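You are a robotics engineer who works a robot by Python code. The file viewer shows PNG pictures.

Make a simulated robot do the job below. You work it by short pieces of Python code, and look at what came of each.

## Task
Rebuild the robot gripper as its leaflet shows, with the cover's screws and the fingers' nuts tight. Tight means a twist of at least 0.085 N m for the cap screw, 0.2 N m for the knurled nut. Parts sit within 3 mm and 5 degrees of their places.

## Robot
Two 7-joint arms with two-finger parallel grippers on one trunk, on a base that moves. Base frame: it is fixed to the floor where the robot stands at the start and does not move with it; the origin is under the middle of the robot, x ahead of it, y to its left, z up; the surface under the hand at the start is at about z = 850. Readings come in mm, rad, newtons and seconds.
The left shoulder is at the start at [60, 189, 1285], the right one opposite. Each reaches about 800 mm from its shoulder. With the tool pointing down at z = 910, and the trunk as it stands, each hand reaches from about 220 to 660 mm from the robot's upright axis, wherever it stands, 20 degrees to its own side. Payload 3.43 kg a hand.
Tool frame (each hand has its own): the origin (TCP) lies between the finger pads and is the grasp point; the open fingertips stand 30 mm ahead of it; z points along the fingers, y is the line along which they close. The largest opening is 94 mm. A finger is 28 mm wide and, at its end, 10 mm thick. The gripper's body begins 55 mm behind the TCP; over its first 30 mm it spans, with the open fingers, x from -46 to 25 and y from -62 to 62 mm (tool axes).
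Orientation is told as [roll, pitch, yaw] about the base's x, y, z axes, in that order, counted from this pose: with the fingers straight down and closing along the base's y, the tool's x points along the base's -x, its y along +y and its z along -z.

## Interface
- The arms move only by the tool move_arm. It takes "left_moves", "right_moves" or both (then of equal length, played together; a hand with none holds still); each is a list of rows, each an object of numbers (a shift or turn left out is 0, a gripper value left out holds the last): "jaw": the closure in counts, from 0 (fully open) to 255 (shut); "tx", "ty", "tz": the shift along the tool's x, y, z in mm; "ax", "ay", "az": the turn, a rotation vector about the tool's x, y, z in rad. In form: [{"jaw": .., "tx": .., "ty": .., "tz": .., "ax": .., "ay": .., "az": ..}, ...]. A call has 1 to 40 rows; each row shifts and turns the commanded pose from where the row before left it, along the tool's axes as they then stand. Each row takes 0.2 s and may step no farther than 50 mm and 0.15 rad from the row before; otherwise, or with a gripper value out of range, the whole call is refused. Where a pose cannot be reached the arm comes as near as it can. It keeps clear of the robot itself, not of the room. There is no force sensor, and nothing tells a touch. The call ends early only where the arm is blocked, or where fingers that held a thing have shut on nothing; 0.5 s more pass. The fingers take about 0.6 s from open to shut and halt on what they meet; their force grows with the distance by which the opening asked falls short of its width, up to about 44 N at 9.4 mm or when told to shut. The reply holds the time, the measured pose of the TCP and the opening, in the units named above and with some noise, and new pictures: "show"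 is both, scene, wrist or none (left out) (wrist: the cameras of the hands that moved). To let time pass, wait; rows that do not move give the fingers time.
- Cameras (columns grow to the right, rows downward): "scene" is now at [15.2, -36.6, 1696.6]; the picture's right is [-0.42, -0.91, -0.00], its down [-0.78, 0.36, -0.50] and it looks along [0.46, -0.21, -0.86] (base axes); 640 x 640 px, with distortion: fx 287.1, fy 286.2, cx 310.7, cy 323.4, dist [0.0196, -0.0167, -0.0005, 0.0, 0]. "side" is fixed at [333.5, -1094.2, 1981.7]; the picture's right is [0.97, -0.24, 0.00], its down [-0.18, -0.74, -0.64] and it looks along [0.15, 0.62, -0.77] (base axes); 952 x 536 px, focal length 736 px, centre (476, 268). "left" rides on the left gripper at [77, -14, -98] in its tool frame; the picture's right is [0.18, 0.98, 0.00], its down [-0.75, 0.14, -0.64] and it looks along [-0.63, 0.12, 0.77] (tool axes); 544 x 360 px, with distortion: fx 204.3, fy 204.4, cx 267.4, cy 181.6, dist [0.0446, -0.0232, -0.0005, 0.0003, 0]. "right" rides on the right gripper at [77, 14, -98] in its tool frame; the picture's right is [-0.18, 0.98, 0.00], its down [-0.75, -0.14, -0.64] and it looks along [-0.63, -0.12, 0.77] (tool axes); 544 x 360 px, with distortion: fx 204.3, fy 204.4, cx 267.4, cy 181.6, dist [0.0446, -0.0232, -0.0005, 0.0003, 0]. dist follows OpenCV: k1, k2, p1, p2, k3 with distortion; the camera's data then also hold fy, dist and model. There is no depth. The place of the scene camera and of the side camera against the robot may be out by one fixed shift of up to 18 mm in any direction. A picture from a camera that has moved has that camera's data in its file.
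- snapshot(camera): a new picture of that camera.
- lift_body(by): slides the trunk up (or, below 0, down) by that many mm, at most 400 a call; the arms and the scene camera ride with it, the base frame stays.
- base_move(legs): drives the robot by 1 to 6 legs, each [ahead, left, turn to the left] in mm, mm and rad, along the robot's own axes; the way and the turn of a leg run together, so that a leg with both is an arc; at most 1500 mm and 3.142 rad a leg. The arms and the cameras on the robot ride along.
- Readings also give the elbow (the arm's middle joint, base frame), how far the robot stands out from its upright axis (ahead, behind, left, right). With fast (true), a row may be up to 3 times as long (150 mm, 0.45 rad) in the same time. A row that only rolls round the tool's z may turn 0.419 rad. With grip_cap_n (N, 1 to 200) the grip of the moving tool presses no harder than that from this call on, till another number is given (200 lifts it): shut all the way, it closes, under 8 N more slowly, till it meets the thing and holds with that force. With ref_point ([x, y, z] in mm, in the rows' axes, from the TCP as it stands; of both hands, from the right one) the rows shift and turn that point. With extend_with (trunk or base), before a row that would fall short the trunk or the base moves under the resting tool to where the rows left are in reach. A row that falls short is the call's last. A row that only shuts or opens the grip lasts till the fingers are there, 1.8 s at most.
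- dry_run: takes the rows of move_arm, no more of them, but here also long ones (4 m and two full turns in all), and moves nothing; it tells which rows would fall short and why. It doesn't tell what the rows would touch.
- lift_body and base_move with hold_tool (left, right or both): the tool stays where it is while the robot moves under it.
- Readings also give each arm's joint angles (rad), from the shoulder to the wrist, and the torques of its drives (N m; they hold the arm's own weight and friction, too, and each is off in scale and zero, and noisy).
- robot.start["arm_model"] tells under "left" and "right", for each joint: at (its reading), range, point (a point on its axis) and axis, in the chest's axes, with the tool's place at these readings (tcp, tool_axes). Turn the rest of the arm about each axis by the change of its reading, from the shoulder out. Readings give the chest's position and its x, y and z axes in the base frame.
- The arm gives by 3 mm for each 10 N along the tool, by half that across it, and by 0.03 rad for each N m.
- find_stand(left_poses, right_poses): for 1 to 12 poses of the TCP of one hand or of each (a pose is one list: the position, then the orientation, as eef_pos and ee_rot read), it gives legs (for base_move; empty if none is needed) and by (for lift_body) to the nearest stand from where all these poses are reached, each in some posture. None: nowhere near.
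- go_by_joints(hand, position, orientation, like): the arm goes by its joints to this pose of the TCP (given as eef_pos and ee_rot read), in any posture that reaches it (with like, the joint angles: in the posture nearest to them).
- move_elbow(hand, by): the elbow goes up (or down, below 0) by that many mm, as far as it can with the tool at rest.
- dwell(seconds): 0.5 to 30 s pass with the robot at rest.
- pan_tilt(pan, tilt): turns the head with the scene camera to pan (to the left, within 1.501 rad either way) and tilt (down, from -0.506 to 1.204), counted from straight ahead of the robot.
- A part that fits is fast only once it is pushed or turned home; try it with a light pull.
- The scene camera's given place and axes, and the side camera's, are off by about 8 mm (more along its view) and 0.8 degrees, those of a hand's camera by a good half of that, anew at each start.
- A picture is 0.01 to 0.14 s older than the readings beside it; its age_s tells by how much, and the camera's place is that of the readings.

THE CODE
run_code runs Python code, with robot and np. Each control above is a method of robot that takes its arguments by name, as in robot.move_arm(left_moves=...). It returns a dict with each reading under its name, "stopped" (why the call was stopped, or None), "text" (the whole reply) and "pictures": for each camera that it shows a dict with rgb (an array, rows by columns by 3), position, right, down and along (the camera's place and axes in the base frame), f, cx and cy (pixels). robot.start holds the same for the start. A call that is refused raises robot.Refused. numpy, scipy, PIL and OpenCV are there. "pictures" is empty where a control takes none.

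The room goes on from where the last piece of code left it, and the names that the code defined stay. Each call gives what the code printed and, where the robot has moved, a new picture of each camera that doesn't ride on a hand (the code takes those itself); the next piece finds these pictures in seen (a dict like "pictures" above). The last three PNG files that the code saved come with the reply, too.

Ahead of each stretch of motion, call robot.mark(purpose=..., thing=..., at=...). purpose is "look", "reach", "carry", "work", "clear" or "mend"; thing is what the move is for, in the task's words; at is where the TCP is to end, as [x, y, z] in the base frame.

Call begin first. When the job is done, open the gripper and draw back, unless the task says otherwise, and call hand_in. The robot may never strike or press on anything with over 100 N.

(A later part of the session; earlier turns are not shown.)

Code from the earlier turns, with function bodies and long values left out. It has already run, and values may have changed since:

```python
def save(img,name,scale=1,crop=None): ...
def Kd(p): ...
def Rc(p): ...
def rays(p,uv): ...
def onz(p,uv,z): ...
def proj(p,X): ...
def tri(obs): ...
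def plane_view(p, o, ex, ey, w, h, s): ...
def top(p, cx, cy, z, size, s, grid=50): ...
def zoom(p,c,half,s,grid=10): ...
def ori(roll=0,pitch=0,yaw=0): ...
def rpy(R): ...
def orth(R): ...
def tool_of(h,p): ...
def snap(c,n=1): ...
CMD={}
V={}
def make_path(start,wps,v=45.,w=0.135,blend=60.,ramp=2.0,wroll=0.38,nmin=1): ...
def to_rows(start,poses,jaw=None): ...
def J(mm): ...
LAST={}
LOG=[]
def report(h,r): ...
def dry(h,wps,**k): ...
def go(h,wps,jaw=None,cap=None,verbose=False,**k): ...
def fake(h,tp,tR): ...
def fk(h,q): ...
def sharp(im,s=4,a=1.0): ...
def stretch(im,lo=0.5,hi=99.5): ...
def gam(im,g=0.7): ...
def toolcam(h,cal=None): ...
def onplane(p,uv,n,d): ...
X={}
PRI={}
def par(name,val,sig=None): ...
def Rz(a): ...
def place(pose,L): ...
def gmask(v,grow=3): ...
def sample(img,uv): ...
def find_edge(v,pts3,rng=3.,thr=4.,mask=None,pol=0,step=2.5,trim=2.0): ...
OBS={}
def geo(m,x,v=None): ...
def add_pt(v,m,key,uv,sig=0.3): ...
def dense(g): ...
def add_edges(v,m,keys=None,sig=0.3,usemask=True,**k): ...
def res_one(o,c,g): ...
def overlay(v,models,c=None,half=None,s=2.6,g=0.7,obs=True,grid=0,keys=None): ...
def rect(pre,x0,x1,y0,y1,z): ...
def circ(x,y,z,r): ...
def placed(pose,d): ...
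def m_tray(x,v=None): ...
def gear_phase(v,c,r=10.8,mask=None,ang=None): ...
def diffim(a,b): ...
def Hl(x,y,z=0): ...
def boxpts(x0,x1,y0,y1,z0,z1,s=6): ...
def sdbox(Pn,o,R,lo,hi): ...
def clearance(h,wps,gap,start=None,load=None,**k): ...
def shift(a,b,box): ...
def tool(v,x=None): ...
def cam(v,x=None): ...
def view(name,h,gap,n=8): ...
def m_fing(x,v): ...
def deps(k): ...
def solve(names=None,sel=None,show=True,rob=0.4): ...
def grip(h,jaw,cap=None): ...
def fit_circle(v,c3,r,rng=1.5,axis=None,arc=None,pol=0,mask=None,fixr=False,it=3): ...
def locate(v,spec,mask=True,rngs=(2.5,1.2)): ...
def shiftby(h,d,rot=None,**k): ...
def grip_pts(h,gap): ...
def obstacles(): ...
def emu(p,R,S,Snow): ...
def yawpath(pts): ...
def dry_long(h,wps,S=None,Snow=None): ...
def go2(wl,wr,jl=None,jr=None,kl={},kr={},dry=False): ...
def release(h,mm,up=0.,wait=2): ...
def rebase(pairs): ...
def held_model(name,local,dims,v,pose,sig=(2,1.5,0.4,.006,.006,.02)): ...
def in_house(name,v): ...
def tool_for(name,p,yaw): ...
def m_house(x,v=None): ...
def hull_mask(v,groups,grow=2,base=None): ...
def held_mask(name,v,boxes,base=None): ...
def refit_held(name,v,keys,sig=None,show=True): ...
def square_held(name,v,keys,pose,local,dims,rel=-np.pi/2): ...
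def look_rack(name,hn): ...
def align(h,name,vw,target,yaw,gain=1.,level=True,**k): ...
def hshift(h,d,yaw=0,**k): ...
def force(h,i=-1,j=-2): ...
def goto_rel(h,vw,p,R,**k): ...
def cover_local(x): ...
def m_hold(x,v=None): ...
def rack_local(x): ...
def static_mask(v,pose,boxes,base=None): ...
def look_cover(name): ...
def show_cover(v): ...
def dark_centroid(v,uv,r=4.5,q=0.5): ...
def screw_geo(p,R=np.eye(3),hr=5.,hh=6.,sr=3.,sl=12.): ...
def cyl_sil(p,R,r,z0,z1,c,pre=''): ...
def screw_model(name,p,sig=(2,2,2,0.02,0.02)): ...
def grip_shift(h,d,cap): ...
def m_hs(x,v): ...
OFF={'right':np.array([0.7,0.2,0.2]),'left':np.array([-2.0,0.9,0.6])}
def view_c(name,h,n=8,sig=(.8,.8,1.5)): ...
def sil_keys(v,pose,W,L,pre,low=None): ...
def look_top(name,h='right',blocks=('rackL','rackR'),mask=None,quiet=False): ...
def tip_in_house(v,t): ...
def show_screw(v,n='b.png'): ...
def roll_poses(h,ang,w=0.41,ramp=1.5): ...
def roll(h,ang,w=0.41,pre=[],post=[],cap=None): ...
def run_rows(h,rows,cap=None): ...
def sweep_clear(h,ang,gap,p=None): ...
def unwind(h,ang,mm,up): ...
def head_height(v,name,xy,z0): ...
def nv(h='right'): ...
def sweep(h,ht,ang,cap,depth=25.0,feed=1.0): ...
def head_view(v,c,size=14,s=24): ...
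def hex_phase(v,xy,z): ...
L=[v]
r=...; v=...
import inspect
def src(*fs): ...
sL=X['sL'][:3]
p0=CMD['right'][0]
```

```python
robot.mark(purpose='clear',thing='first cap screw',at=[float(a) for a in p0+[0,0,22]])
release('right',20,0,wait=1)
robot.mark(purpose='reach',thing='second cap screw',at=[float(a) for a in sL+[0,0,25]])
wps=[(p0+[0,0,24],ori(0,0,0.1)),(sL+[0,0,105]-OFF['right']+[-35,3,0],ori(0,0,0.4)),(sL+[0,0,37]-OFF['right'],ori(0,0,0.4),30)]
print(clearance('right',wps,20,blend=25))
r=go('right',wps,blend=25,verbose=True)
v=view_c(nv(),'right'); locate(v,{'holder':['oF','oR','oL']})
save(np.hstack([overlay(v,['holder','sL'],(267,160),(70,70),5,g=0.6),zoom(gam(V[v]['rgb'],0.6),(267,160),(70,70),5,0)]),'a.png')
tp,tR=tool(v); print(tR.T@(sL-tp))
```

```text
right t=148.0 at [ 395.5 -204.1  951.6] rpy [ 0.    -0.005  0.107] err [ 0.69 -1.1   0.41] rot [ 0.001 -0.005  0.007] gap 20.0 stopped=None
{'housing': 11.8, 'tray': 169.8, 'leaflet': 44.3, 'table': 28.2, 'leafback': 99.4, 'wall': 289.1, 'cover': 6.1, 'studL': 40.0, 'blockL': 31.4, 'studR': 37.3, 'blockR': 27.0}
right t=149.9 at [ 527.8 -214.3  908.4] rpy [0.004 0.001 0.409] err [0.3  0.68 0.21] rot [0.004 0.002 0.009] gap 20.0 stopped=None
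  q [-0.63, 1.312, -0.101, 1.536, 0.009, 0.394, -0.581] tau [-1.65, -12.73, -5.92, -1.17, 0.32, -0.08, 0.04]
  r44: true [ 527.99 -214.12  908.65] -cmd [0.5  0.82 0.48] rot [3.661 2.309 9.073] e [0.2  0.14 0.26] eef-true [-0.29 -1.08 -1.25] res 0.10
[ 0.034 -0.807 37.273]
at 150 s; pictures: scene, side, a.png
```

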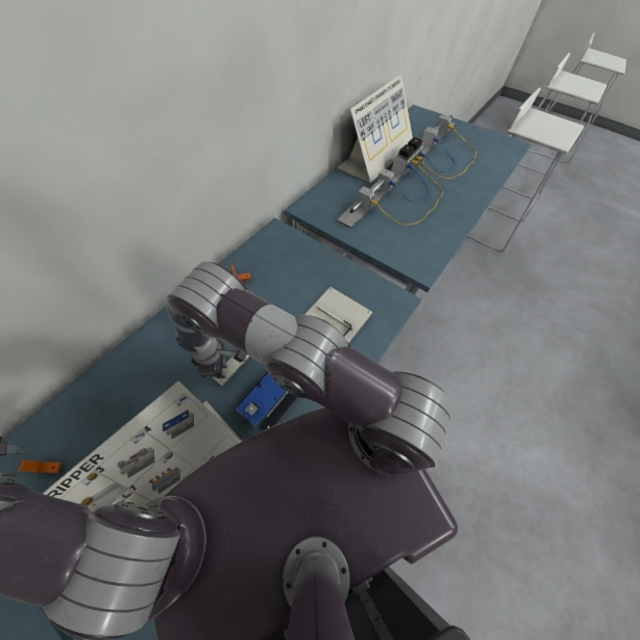

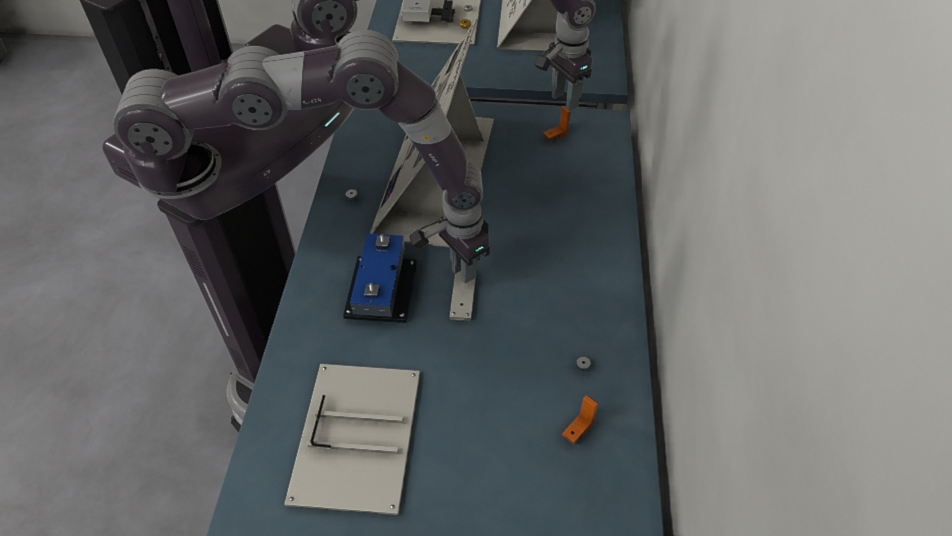

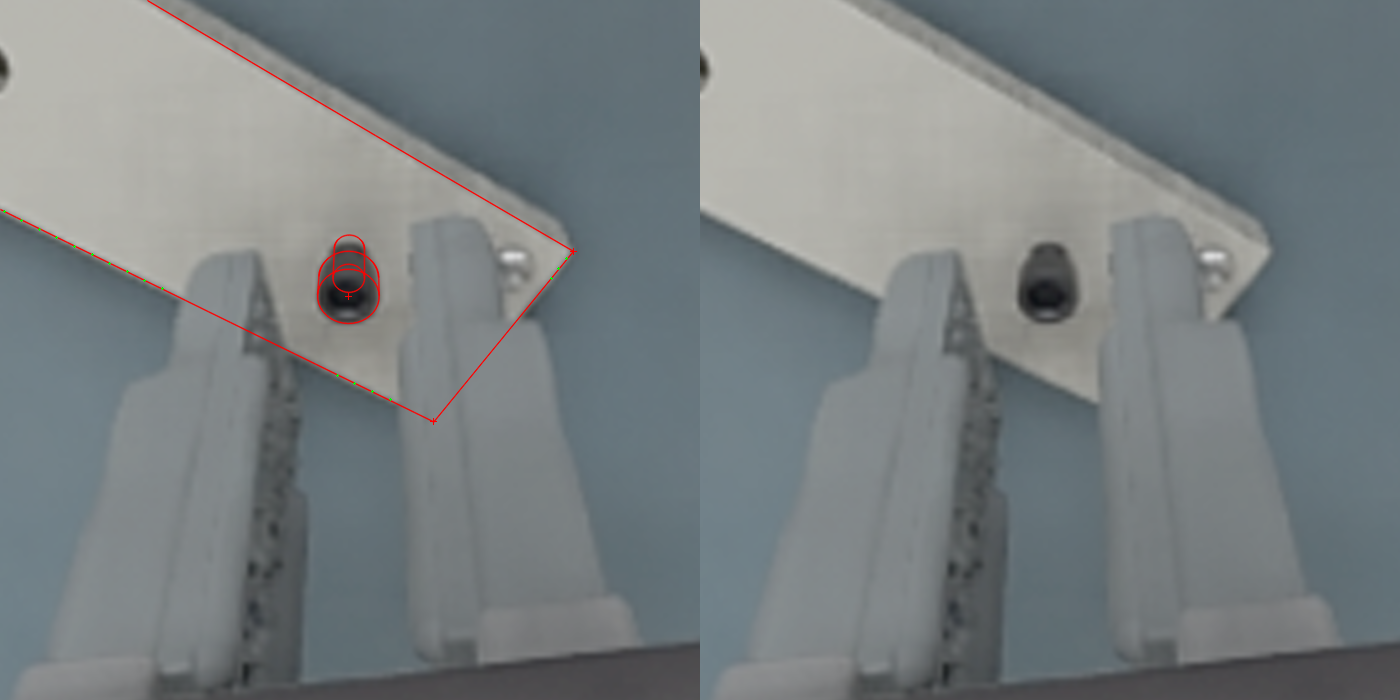

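```python
print([k for k in OBS if k[1]=='sL'])
add_pt(v,'sL','c',dark_centroid(v,proj(cam(v),X['sL'][:3]),4.2),0.3)
add_edges(v,'sL',['far','sA','sB'],rng=1.5)
solve(['sL','e_'+v],show=['sL'])
tp,tR=tool(v); d=tR.T@(X['sL'][:3]-tp); print(d)
hole2=Hl(-29,0,0); print(hole2)
pg=CMD['right'][0]+CMD['right'][1]@np.array([d[0],d[1],d[2]-25])
for yw in (2.6,2.7,2.75,2.8,2.9):
    wps=[(pg,ori(0,0,0.4)),(pg+[0,0,16],ori(0,0,0.4),12),(pg+[-15,0,85],ori(0,0,0.6)),(Hl(-29,0,66)-OFF['right'],ori(0,0,yw-0.1)),(Hl(-29,0,52)-OFF['right'],ori(0,0,yw),15)]
    print(yw,dry('right',wps,blend=20)); print(clearance('right',wps,9,blend=20))
print(clearance('right',[(Hl(-29,0,38),ori(0,0,2.75-a)) for a in(1.5,3,4.5,6)],18,start=(Hl(-29,0,38),ori(0,0,2.75)),blend=0))
```

```text
[('r5', 'sL', 'c'), ('r5', 'sL', 'far'), ('r5', 'sL', 'nA'), ('r5', 'sL', 'nB'), ('r5', 'sL', 'sA'), ('r5', 'sL', 'sB'), ('r4', 'sL', 'c'), ('r4', 'sL', 'far'), ('r4', 'sL', 'nA'), ('r4', 'sL', 'nB'), ('r4', 'sL', 'sA'), ('r4', 'sL', 'sB'), ('l7', 'sL', 'c'), ('l7', 'sL', 'far'), ('l7', 'sL', 'nA'), ('l7', 'sL', 'nB'), ('l7', 'sL', 'sA'), ('l7', 'sL', 'sB'), ('r15', 'sL', 'c'), ('r15', 'sL', 'far'), ('r15', 'sL', 'nA'), ('r15', 'sL', 'nB'), ('r15', 'sL', 'sA'), ('r15', 'sL', 'sB'), ('r18', 'sL', 'c'), ('r18', 'sL', 'far'), ('r18', 'sL', 'nA'), ('r18', 'sL', 'nB'), ('r18', 'sL', 'sA'), ('r18', 'sL', 'sB'), ('r21', 'sL', 'c'), ('r21', 'sL', 'far'), ('r21', 'sL', 'nA'), ('r21', 'sL', 'nB'), ('r21', 'sL', 'sA'), ('r21', 'sL', 'sB'), ('r22', 'sL', 'c'), ('r22', 'sL', 'far'), ('r22', 'sL', 'nA'), ('r22', 'sL', 'nB'), ('r3', 'sL', 'far'), ('r3', 'sL', 'nA'), ('r3', 'sL', 'sA'), ('r3', 'sL', 'sB'), ('r23', 'sL', 'far'), ('r24', 'sL', 'far')]
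sL [ 528.1933 -214.7444  871.3758    0.0084   -0.0168] +- [0.059 0.039 0.059 0.011 0.013]
median |res| {'r5': 0.1, 'r4': 0.15, 'l7': 0.1, 'r15': 0.12, 'r18': 0.13, 'r21': 0.17, 'r22': 0.09, 'r3': 0.05, 'r23': 0.09, 'r24': 0.09, 'r44': 0.07}
bad [(('l7', 'sL', 'nA'), 0.49)]
[-0.032 -0.905 37.303]
[ 339.155 -184.815  913.431]
2.6 every row is in reach
{'housing': 21.8, 'tray': 179.7, 'leaflet': 47.3, 'table': 17.2, 'leafback': 99.6, 'wall': 288.5, 'cover': 16.2, 'studL': 33.0, 'blockL': 31.6, 'studR': 39.7, 'blockR': 31.8}
2.7 every row is in reach
{'housing': 21.8, 'tray': 180.7, 'leaflet': 47.3, 'table': 17.2, 'leafback': 99.6, 'wall': 288.5, 'cover': 16.2, 'studL': 32.9, 'blockL': 31.5, 'studR': 40.1, 'blockR': 32.5}
2.75 every row is in reach
{'housing': 21.8, 'tray': 181.3, 'leaflet': 47.3, 'table': 17.2, 'leafback': 99.6, 'wall': 288.4, 'cover': 16.2, 'studL': 32.9, 'blockL': 31.5, 'studR': 40.4, 'blockR': 33.0}
2.8 every row is in reach
{'housing': 21.8, 'tray': 181.9, 'leaflet': 47.4, 'table': 17.2, 'leafback': 99.6, 'wall': 288.4, 'cover': 16.2, 'studL': 32.9, 'blockL': 31.4, 'studR': 40.7, 'blockR': 33.5}
2.9 every row is in reach
{'housing': 21.8, 'tray': 181.3, 'leaflet': 47.3, 'table': 17.2, 'leafback': 99.6, 'wall': 288.4, 'cover': 16.2, 'studL': 32.9, 'blockL': 31.4, 'studR': 41.5, 'blockR': 34.8}
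{'housing': 8.0, 'tray': 168.6, 'leaflet': 41.1, 'table': 71.4, 'leafback': 121.0, 'wall': 422.0, 'cover': 2.4, 'studL': 35.6, 'blockL': 27.6, 'studR': 35.1, 'blockR': 27.0}
at 150 s; pictures: scene, side
```

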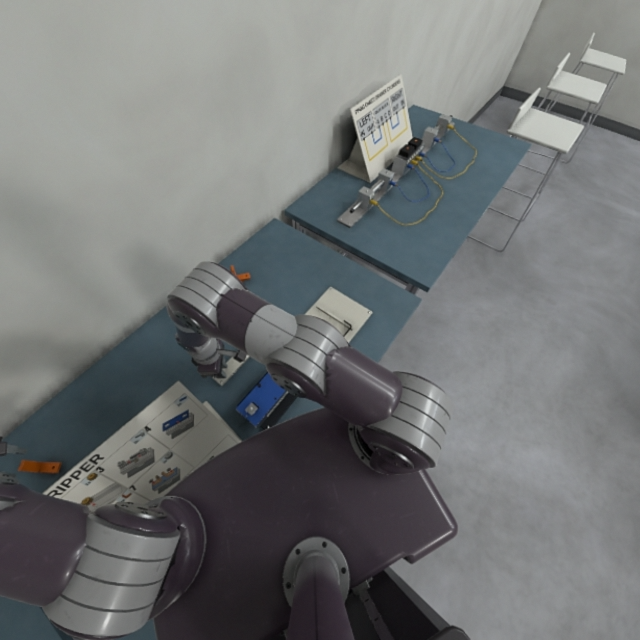

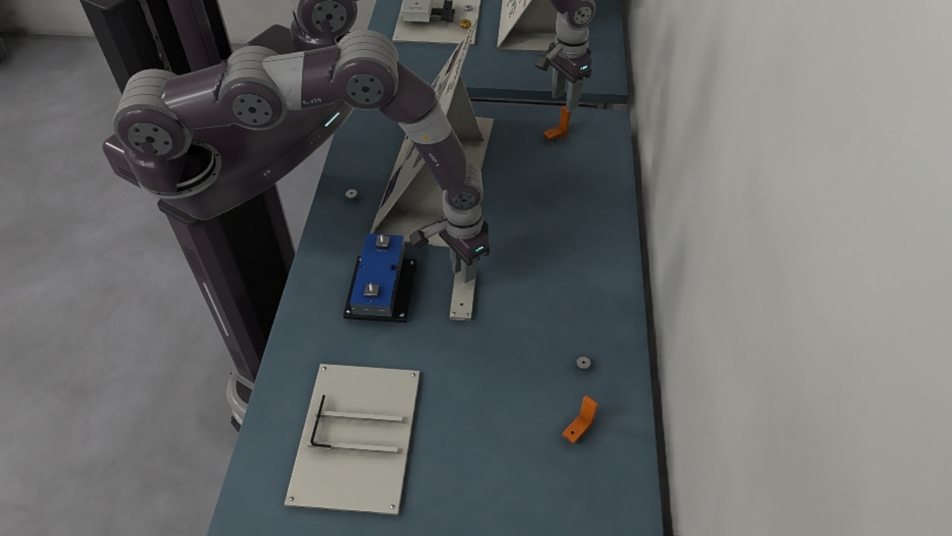

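```python
g=grip_shift('right',[d[0]*0.8,d[1]*0.7,d[2]-24.8],30)
v=view_c(nv(),'right'); locate(v,{'holder':['oF','oR','oL']})
tp,tR=tool(v); print(tR.T@(X['sL'][:3]-tp), X['hs'])
save(np.hstack([overlay(v,['hs'],(267,152),(20,20),16,g=0.5,obs=False),zoom(gam(V[v]['rgb'],0.5),(267,152),(20,20),16,0)]),'a.png')
print(LOG[-1][4:])
```

```text
right t=151.3 at [ 527.8 -213.8  895.7] rpy [-0.002 -0.001  0.409] err [0.08 1.76 0.  ] rot [-0.001 -0.001  0.009] gap 8.8 stopped=None
  r45: true [ 528.38 -214.25  896.71] -cmd [0.62 1.26 1.04] rot [-1.293 -1.323  9.029] e [ 0.54 -0.5   1.04] eef-true [-0.38 -1.15 -1.31] res 0.09
[ 0.388 -0.333 25.338] [ 0.2    0.    24.438  0.     0.   ]
([-0.632, 1.342, -0.094, 1.51, -0.007, 0.382, -0.564], [-1.53, -12.68, -6.38, -1.33, 0.2, 0.02, 0.12], 8.8)
at 151 s; pictures: scene, side, a.png
```

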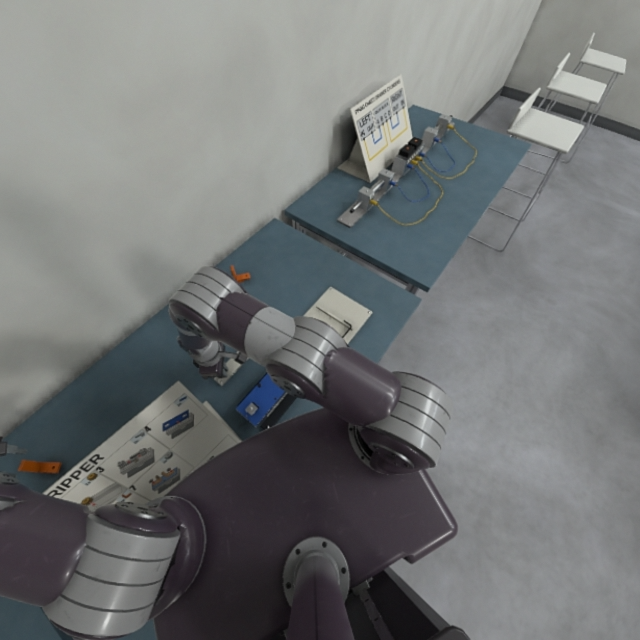

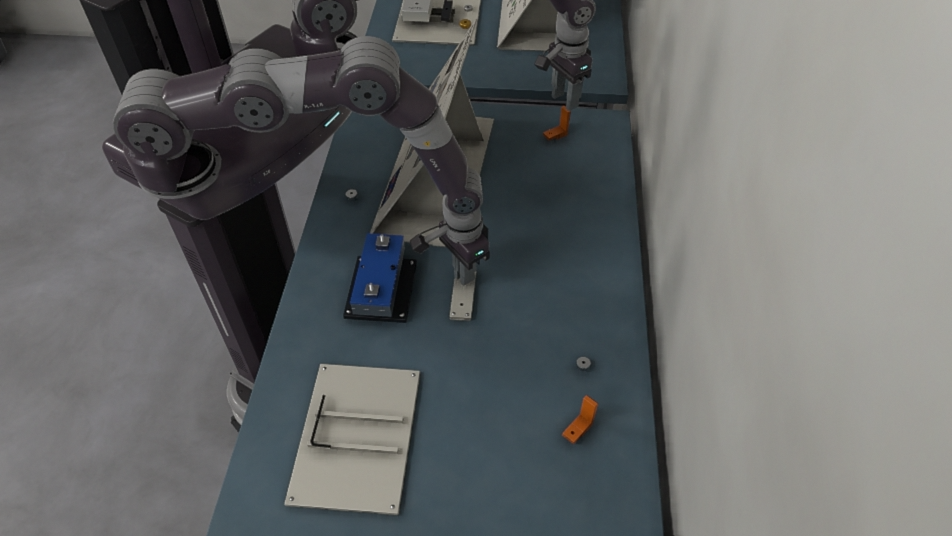

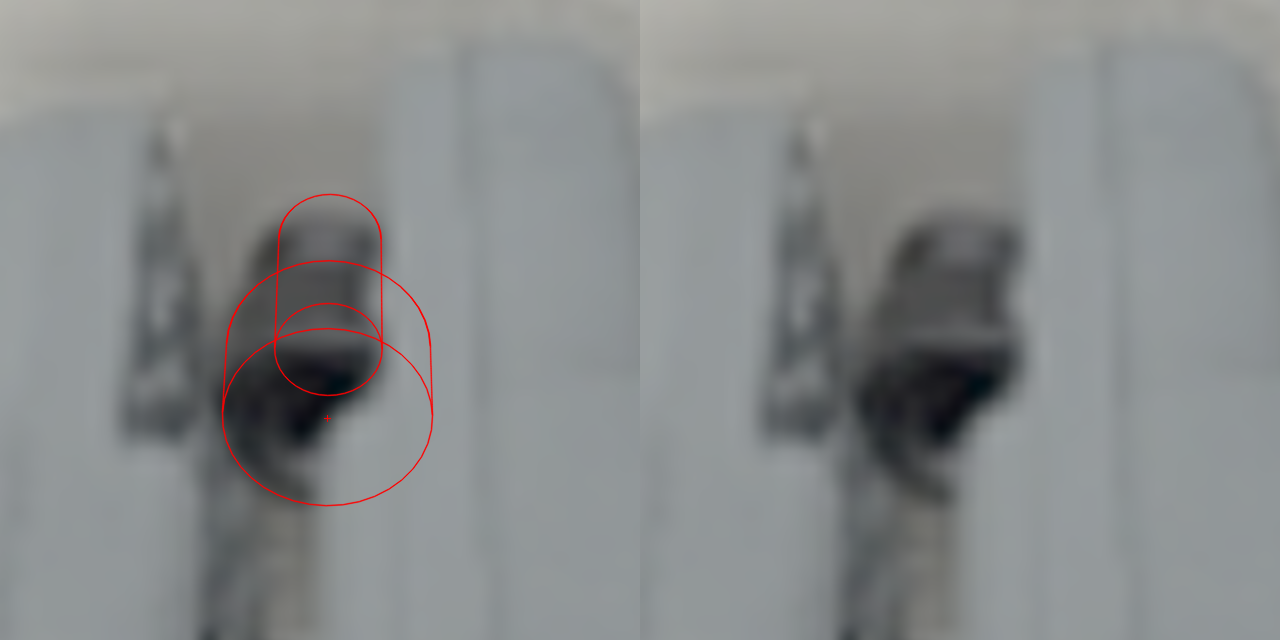

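```python
pg=CMD['right'][0]
robot.mark(purpose='carry',thing='second cap screw',at=[float(a) for a in Hl(-29,0,41)])
yw=2.75
wps=[(pg+[0,0,16],ori(0,0,0.4),12),(pg+[-15,0,85],ori(0,0,0.6)),(Hl(-29,0,66)-OFF['right'],ori(0,0,yw-0.1)),(Hl(-29,0,50)-OFF['right'],ori(0,0,yw),15)]
r=go('right',wps,blend=20,verbose=True)
v,q=look_top(nv())
TIP=[0.2,0,40.6]
print('tip',tip_in_house(v,TIP))
save(overlay(v,['coverOn','rackL','rackR'],keys=['o','b','h']),'a.png'); show_screw(v)
```

```text
right t=156.0 at [ 336.7 -185.8  962.6] rpy [-0.002 -0.004  2.759] err [-1.77 -0.79 -0.67] rot [0.003 0.003 0.008] gap 8.8 stopped=None
  q [-0.62, 0.84, 0.23, 2.258, -0.016, -0.187, -2.916] tau [-1.21, -9.03, -4.0, 0.53, 0.17, -0.15, 0.05]
  r46: tool in housing [-29.57  -0.35  49.77] true-cmd [ 0.04  0.06 -0.03] tilt [-4.665  1.149] res 0.37 n 12
tip [-29.558  -0.313   9.166]
at 156 s; pictures: scene, side, a.png, b.png
```

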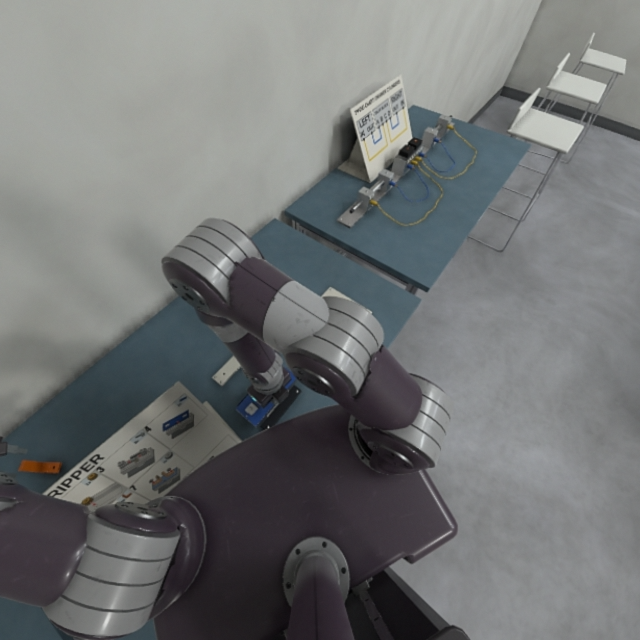

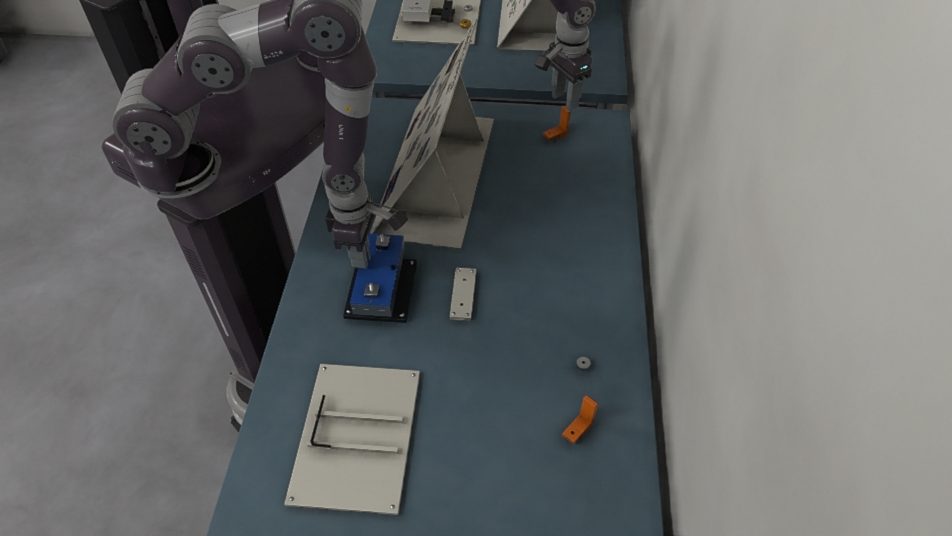

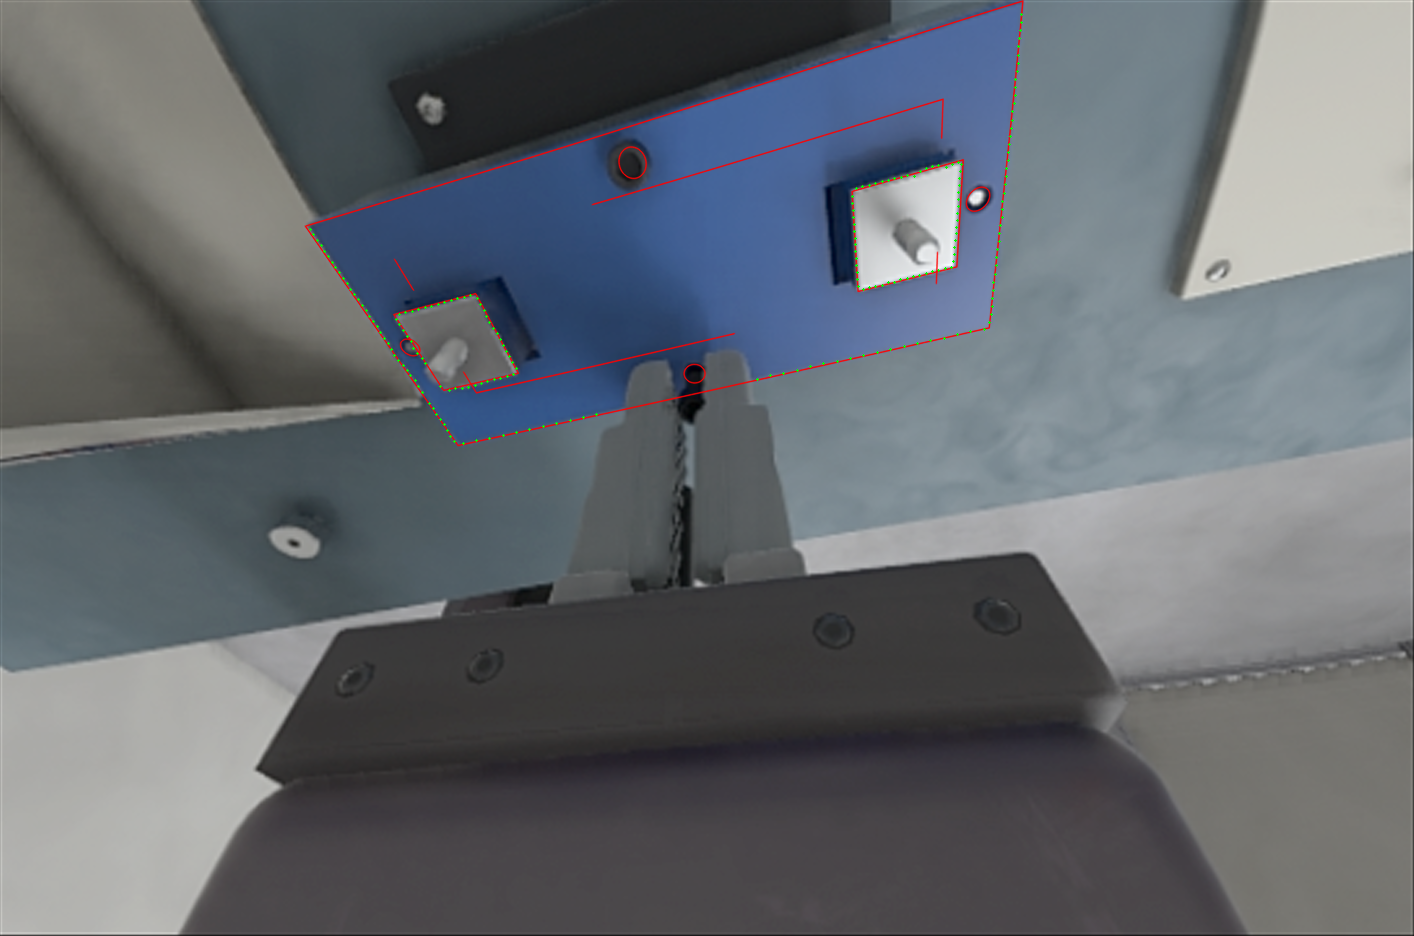

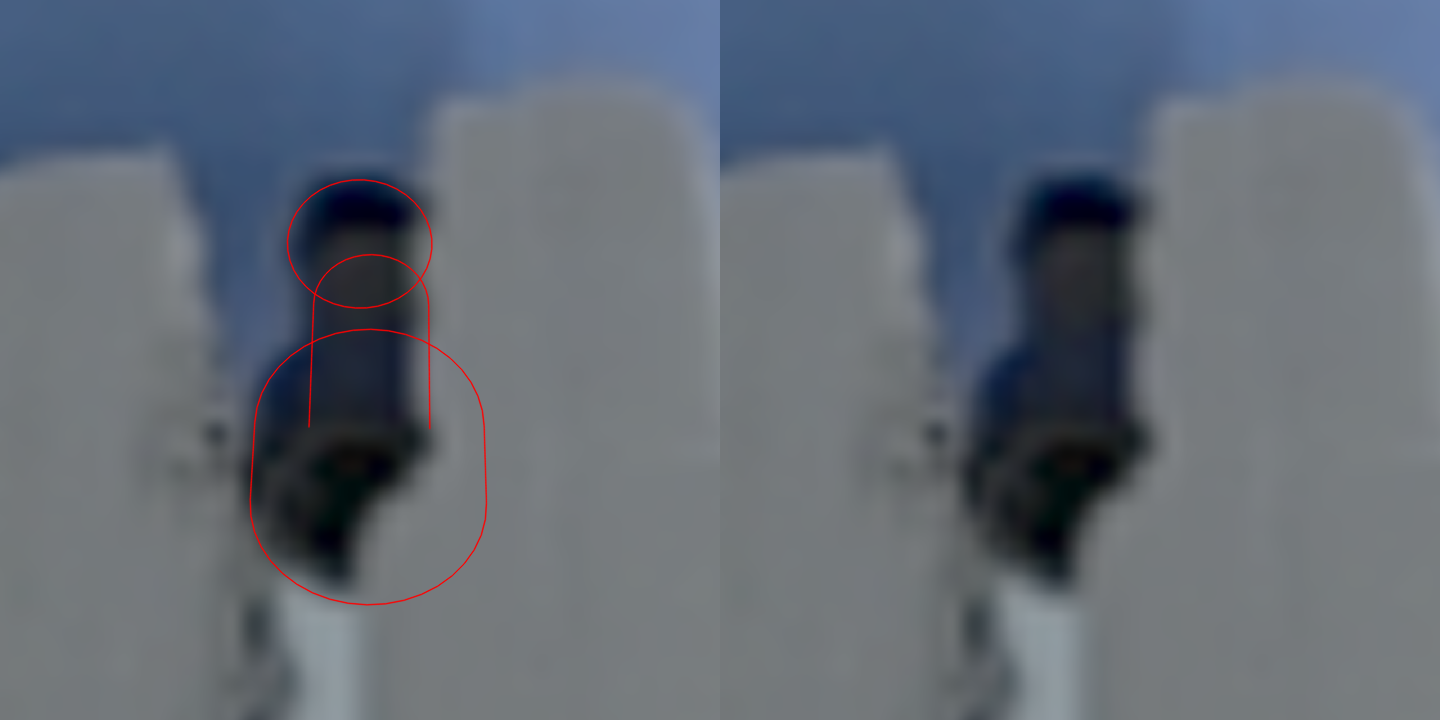

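```python
def relook(v,sig=(2,2,3,0.006,0.006,0.006),blocks=('rackL','rackR'),mk=True):
    PRI['e_'+v]=(PRI['e_'+v][0],np.array(sig,float))
    spec={'coverOn':sil_keys(v,X['CC'],36,85,'o','low')}; spec.update({b:['bN','bF','bL','bR'] for b in blocks})
    for rg in (1.5,1.2):
        rr=solve(['e_'+v],sel=lambda k:k[0]==v,show=False)
        for m,keys in spec.items(): add_edges(v,m,keys,rng=rg,usemask=mk)
    rr=solve(['e_'+v],sel=lambda k:k[0]==v,show=True)
    print({k[1:]:round(float(np.median(a)),2) for k,a in rr.items()})
relook(v); print(tip_in_house(v,TIP))
```

```text
e_r46 [ 1.9144  0.8591  0.6292  0.0007  0.0028 -0.0063] +- [0.172 0.169 0.173 0.003 0.004 0.001]
median |res| {'r46': 0.29}
bad [(('r46', 'coverOn', 'oL'), 0.5), (('r46', 'coverOn', 'lowF'), 0.01), (('r46', 'rackR', 'bL'), 0.97)]
{('coverOn', 'oN'): 0.29, ('coverOn', 'oR'): -0.29, ('coverOn', 'oL'): 0.5, ('coverOn', 'lowF'): 0.01, ('rackL', 'bN'): -0.1, ('rackL', 'bF'): 0.11, ('rackL', 'bR'): -0.01, ('rackL', 'bL'): -0.19, ('rackR', 'bN'): -0.08, ('rackR', 'bF'): 0.09, ('rackR', 'bR'): 0.1, ('rackR', 'bL'): 0.97}
[-29.582  -0.233   9.164]
at 156 s; pictures: none, as the robot has not moved
```

```python
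p=CMD['right'][0]; Q=Rz(X['H'][3]); R=CMD['right'][1]
r=go('right',[(p+Q@[0.55,0.25,-2.5],R,3),(p+Q@[0.55,0.25,-8.0],R,4)],blend=0.5,verbose=True)
v,q=look_top(nv()); print('tip',tip_in_house(v,TIP)); force('right'); show_screw(v)
```

```text
t: 157.5
left_eef_pos: [847.4, 168.3, 975.1]
left_ee_rot: [0.001, 0.003, 0.332]
left_finger_gap: 42.4
left_joint angles: [0.888, 1.14, 0.079, 1.274, 0.002, 0.649, 0.237]
left_joint torques: [0.57, -16.39, -9.56, -3.84, 0.03, -0.03, -0.02]
left_elbow: [655.0, 153.8, 1377.4]
right_eef_pos: [337.7, -187.0, 955.0]
right_ee_rot: [-0.002, -0.006, 2.757]
right_finger_gap: 8.6
right_joint angles: [-0.618, 0.859, 0.236, 2.241, -0.031, -0.192, -2.906]
right_joint torques: [-1.58, -8.75, -4.58, 0.53, 0.24, 0.0, 0.14]
right_elbow: [354.3, -189.8, 1434.4]
right joints allow a turn about the tool's z of: [5.934, 0.0]
trunk travel left (down, up): [-860.0, 130.0]
robot x, y, heading: [175.6, 36.8, -0.798]
stands out: [429.0, 245.0, 631.0, 278.0]
chest position: [177.8, 33.7, 1287.6]
chest axes: [[0.6998, -0.7143, -0.0014], [0.7143, 0.6998, -0.0018], [0.0023, 0.0003, 1.0]]
head pan, tilt: [-0.436, 1.04]
stopped in row 4 (right hand): the arm was blocked; the commanded pose is now the measured one
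right t=157.5 at [ 338.9 -186.   956.5] rpy [-0.005 -0.006  2.759] err [-0.11 -1.08  1.22] rot [0.007 0.004 0.009] gap 8.6 stopped=stopped in row 4 (right hand): the arm was blocked; the commanded pose is now the measured one
  q [-0.618, 0.859, 0.236, 2.241, -0.031, -0.192, -2.906] tau [-1.58, -8.75, -4.58, 0.53, 0.24, 0.0, 0.14]
  r47: tool in housing [-29.9   -0.73  42.38] true-cmd [-0.85 -0.57  0.58] tilt [-6.478  4.653] res 0.38 n 12
tip [-29.966  -0.556   1.782]
  force on hand (housing axes) [-0.5 -1.7 -0.8] Tz 0.092
at 157 s; pictures: scene, side, b.png
```

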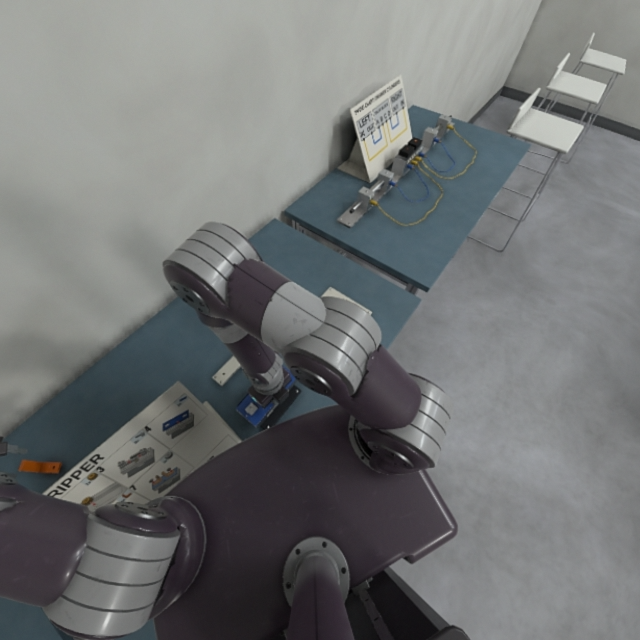

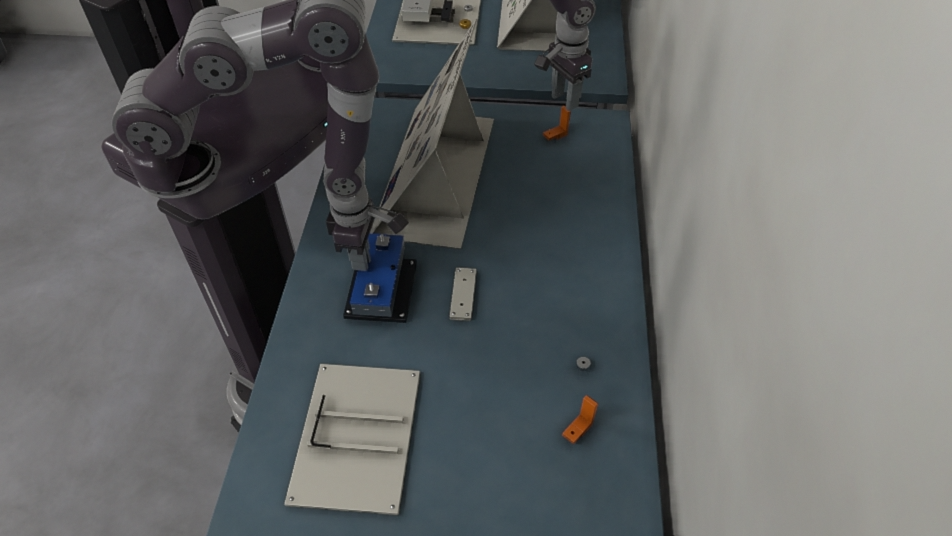

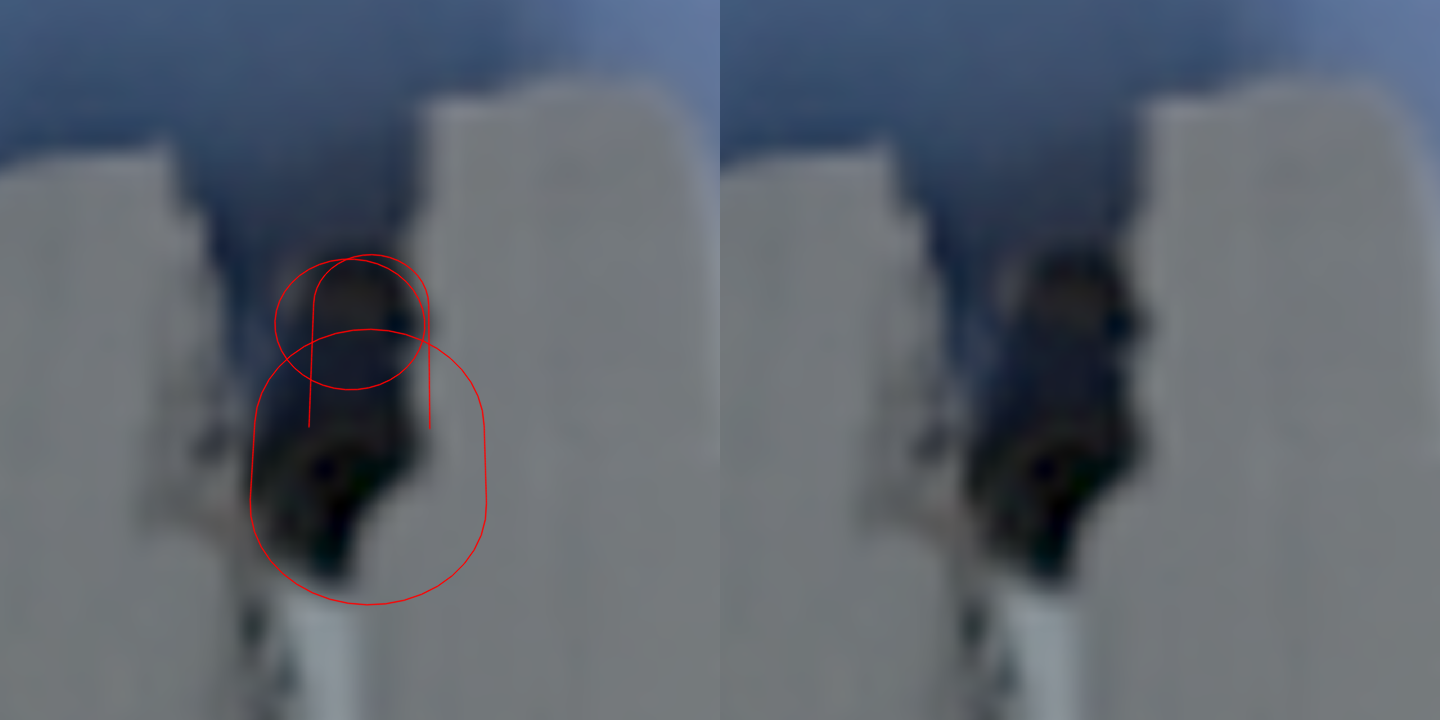

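```python
relook(v,sig=(2,2,3,0.002,0.002,0.004)); print(tip_in_house(v,TIP))
ps=[snap('right') for _ in range(6)]
print(np.array([np.r_[p['tp'],rpy(p['tR'])*1000] for p in ps]))
rs_=[robot.snapshot(camera='right') for _ in range(3)]
print([ (a.get('right_eef_pos'),a.get('right_ee_rot')) for a in rs_])
tp,tR=tool(v); print(tp,rpy(tR),CMD['right'][0])
save(overlay(v,['coverOn','rackL','rackR'],keys=['o','b','h']),'a.png')
save(np.hstack([zoom(gam(V[k]['rgb'],0.45),(267,150),(20,20),12,0) for k in('r45','r46','r47')]),'b.png')
```

```text
e_r47 [-0.9523  0.8528 -0.7632 -0.0006  0.001  -0.0032] +- [0.096 0.106 0.136 0.002 0.002 0.001]
median |res| {'r47': 0.31}
bad [(('r47', 'coverOn', 'oL'), 0.47), (('r47', 'coverOn', 'lowF'), -0.25), (('r47', 'rackR', 'bL'), 1.06)]
{('coverOn', 'oN'): 0.4, ('coverOn', 'oR'): -0.21, ('coverOn', 'oL'): 0.47, ('coverOn', 'lowF'): -0.25, ('rackL', 'bN'): -0.17, ('rackL', 'bF'): 0.08, ('rackL', 'bR'): 0.07, ('rackL', 'bL'): -0.36, ('rackR', 'bN'): 0.01, ('rackR', 'bF'): 0.1, ('rackR', 'bR'): 0.2, ('rackR', 'bL'): 1.06}
[-30.063  -0.523   1.661]
[[ 338.943 -186.03   956.455   -5.236   -6.213 2758.501]
 [ 338.943 -186.03   956.455   -5.236   -6.213 2758.501]
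 [ 338.943 -186.03   956.455   -5.236   -6.213 2758.501]
 [ 338.943 -186.03   956.455   -5.236   -6.213 2758.501]
 [ 338.943 -186.03   956.455   -5.236   -6.213 2758.501]
 [ 338.943 -186.03   956.455   -5.236   -6.213 2758.501]]
[(None, None), (None, None), (None, None)]
[ 337.991 -185.178  955.692] [-0.004 -0.007  2.755] [ 339.055 -184.948  955.231]
at 157 s; pictures: a.png, b.png
```

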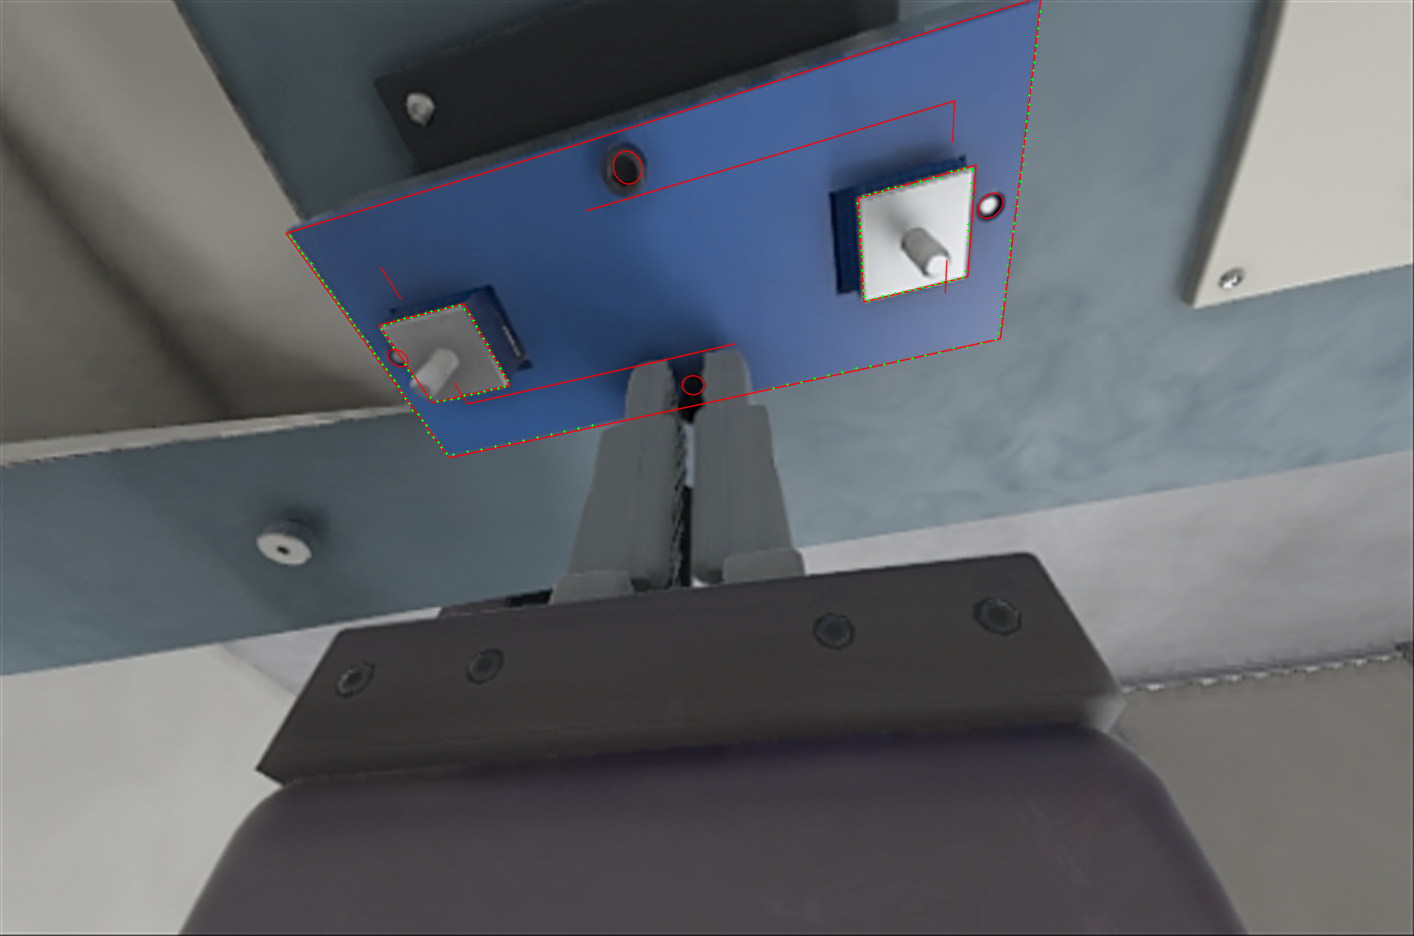

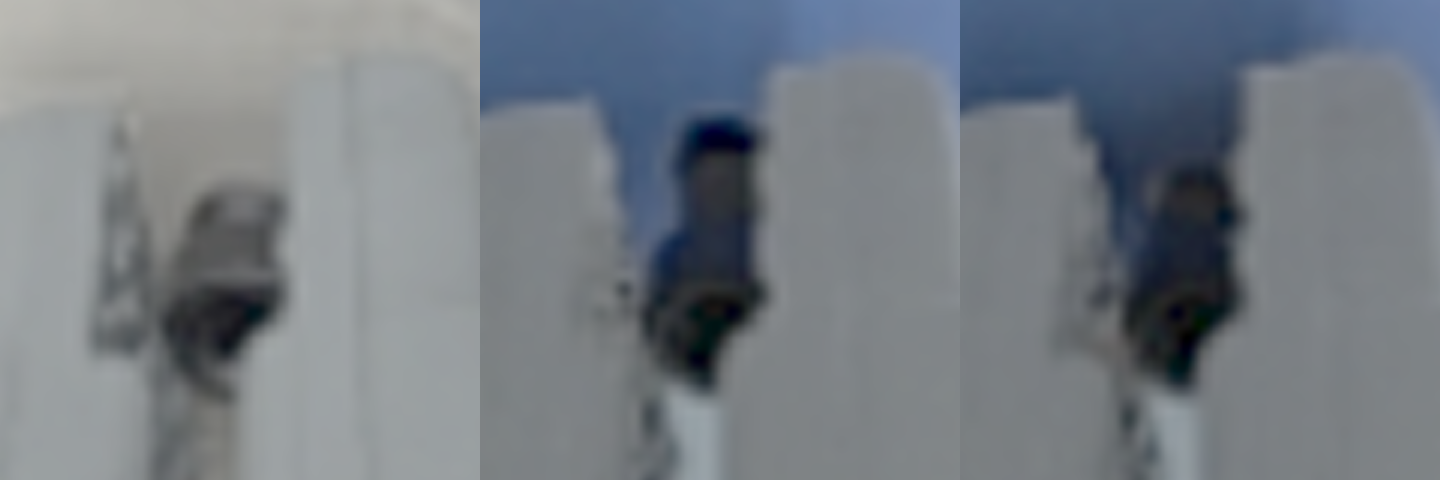

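```python
CMD['right']=(tp.copy(),ori(-0.003,-0.006,2.757))
p=CMD['right'][0]; R=ori(0,0,2.745)
r=go('right',[(p+Q@[0.8,0.55,-1.0],R,2),(p+Q@[0.8,0.55,-4.2],R,2.5)],blend=0.3,verbose=True)
v,q=look_top(nv()); print('tip',tip_in_house(v,TIP)); force('right',-1,-3); show_screw(v)
```

```text
right t=158.4 at [ 337.6 -185.4  954.3] rpy [-0.005  0.002  2.744] err [-1.3  -0.47  2.82] rot [ 0.004 -0.004 -0.001] gap 8.6 stopped=None
  q [-0.62, 0.866, 0.241, 2.236, -0.021, -0.208, -2.897] tau [-1.55, -6.71, -3.6, 0.01, 0.44, -0.23, 0.05]
  r48: tool in housing [-29.4    0.18  40.22] true-cmd [-0.2   0.33  2.16] tilt [2.044 4.038] res 0.33 n 12
tip [-29.113   0.326  -0.381]
  force on hand (housing axes) [-1.1 -0.5  8.5] Tz 0.026
at 158 s; pictures: scene, side, b.png
```

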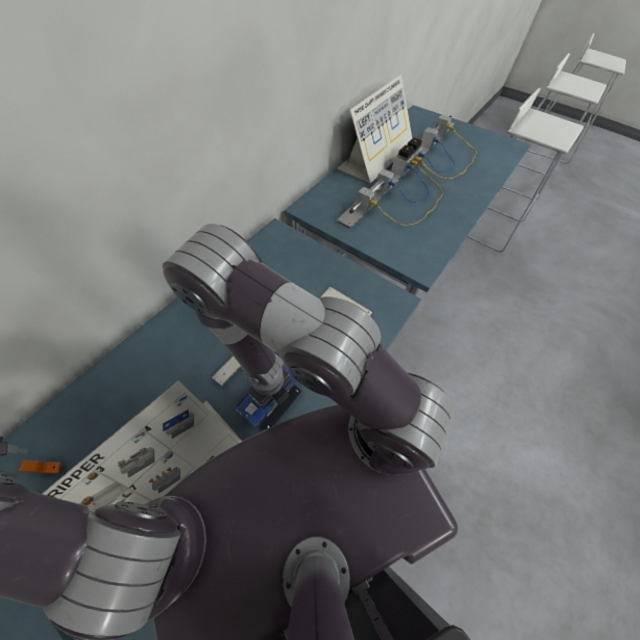

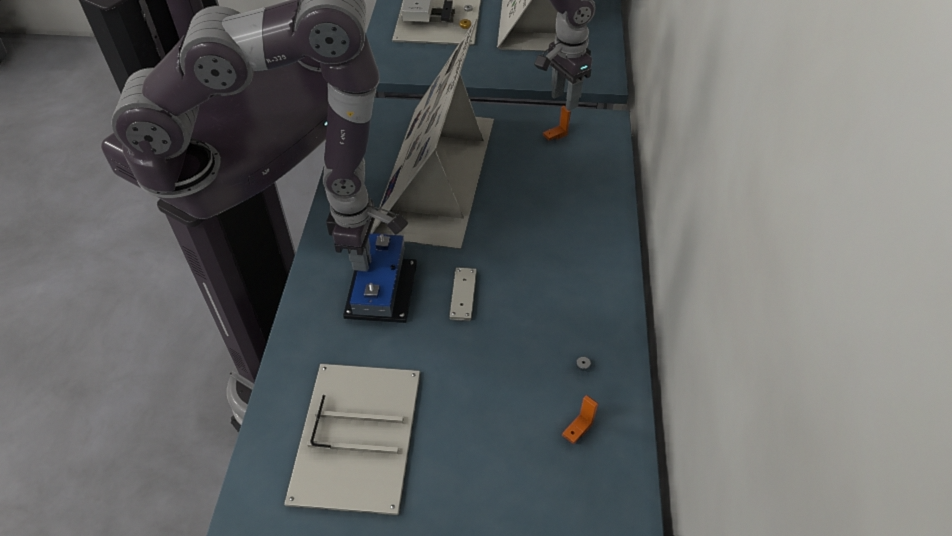

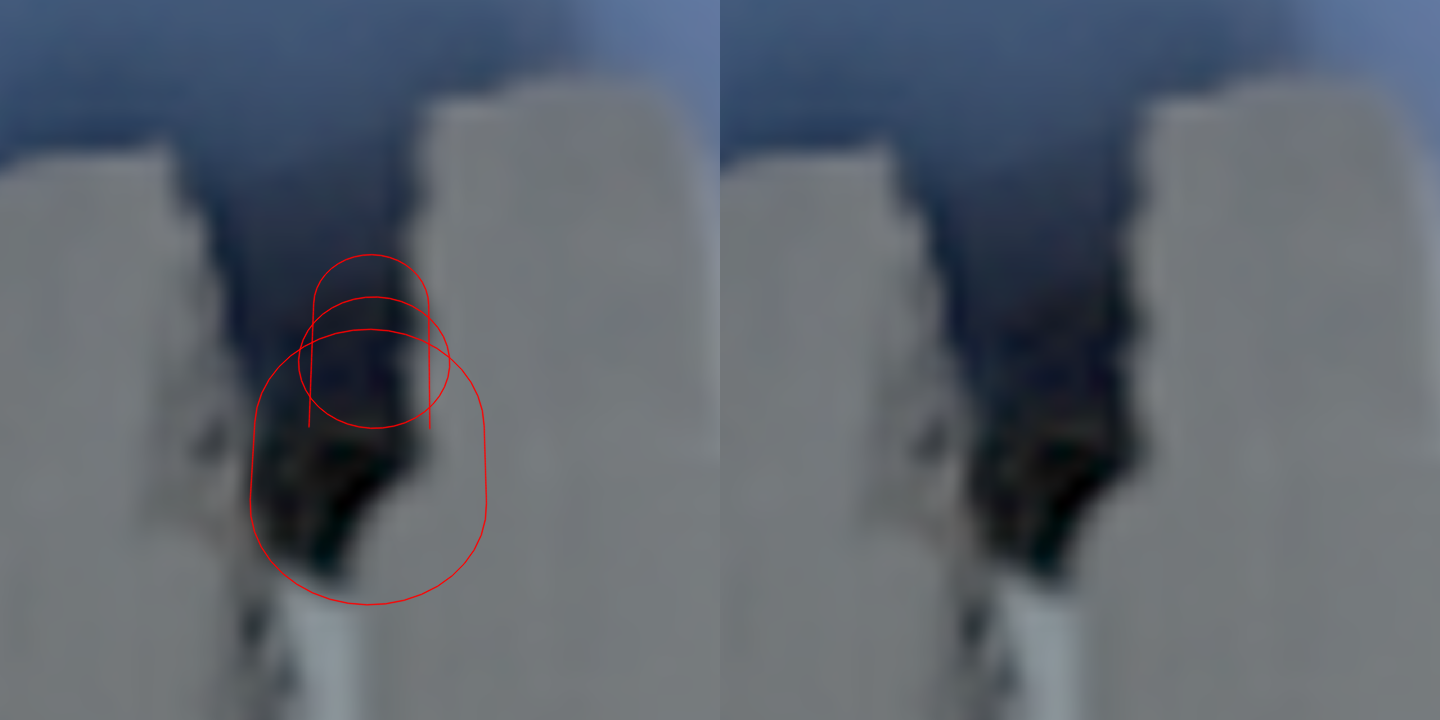

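```python
robot.mark(purpose='work',thing='second cap screw',at=[float(a) for a in Hl(-29,0,38)])
print(LAST['r']["right joints allow a turn about the tool's z of"])
r=roll('right',5.85)
v,q=look_top(nv()); print('tip',tip_in_house(v,TIP)); show_screw(v)
```

```text
[5.934, 0.0]
right t=162.0 at [ 339.9 -185.5  953.5] rpy [-0.005  0.001 -3.108] err [ 0.93 -0.6   2.  ] rot [ 0.005 -0.001 -0.003] gap 8.6 stopped=None
  q [-0.62, 0.864, 0.274, 2.204, -0.028, -0.202, 2.96] tau [-1.03, -8.48, -4.22, 0.39, 0.39, -0.17, 0.1] [0.0, -5.934]
  r49: tool in housing [-29.28   0.02  38.91] true-cmd [-0.08  0.17  0.85] tilt [-1.398  5.281] res 0.29 n 12
tip [-29.145   0.301  -1.684]
at 162 s; pictures: scene, side, b.png
```

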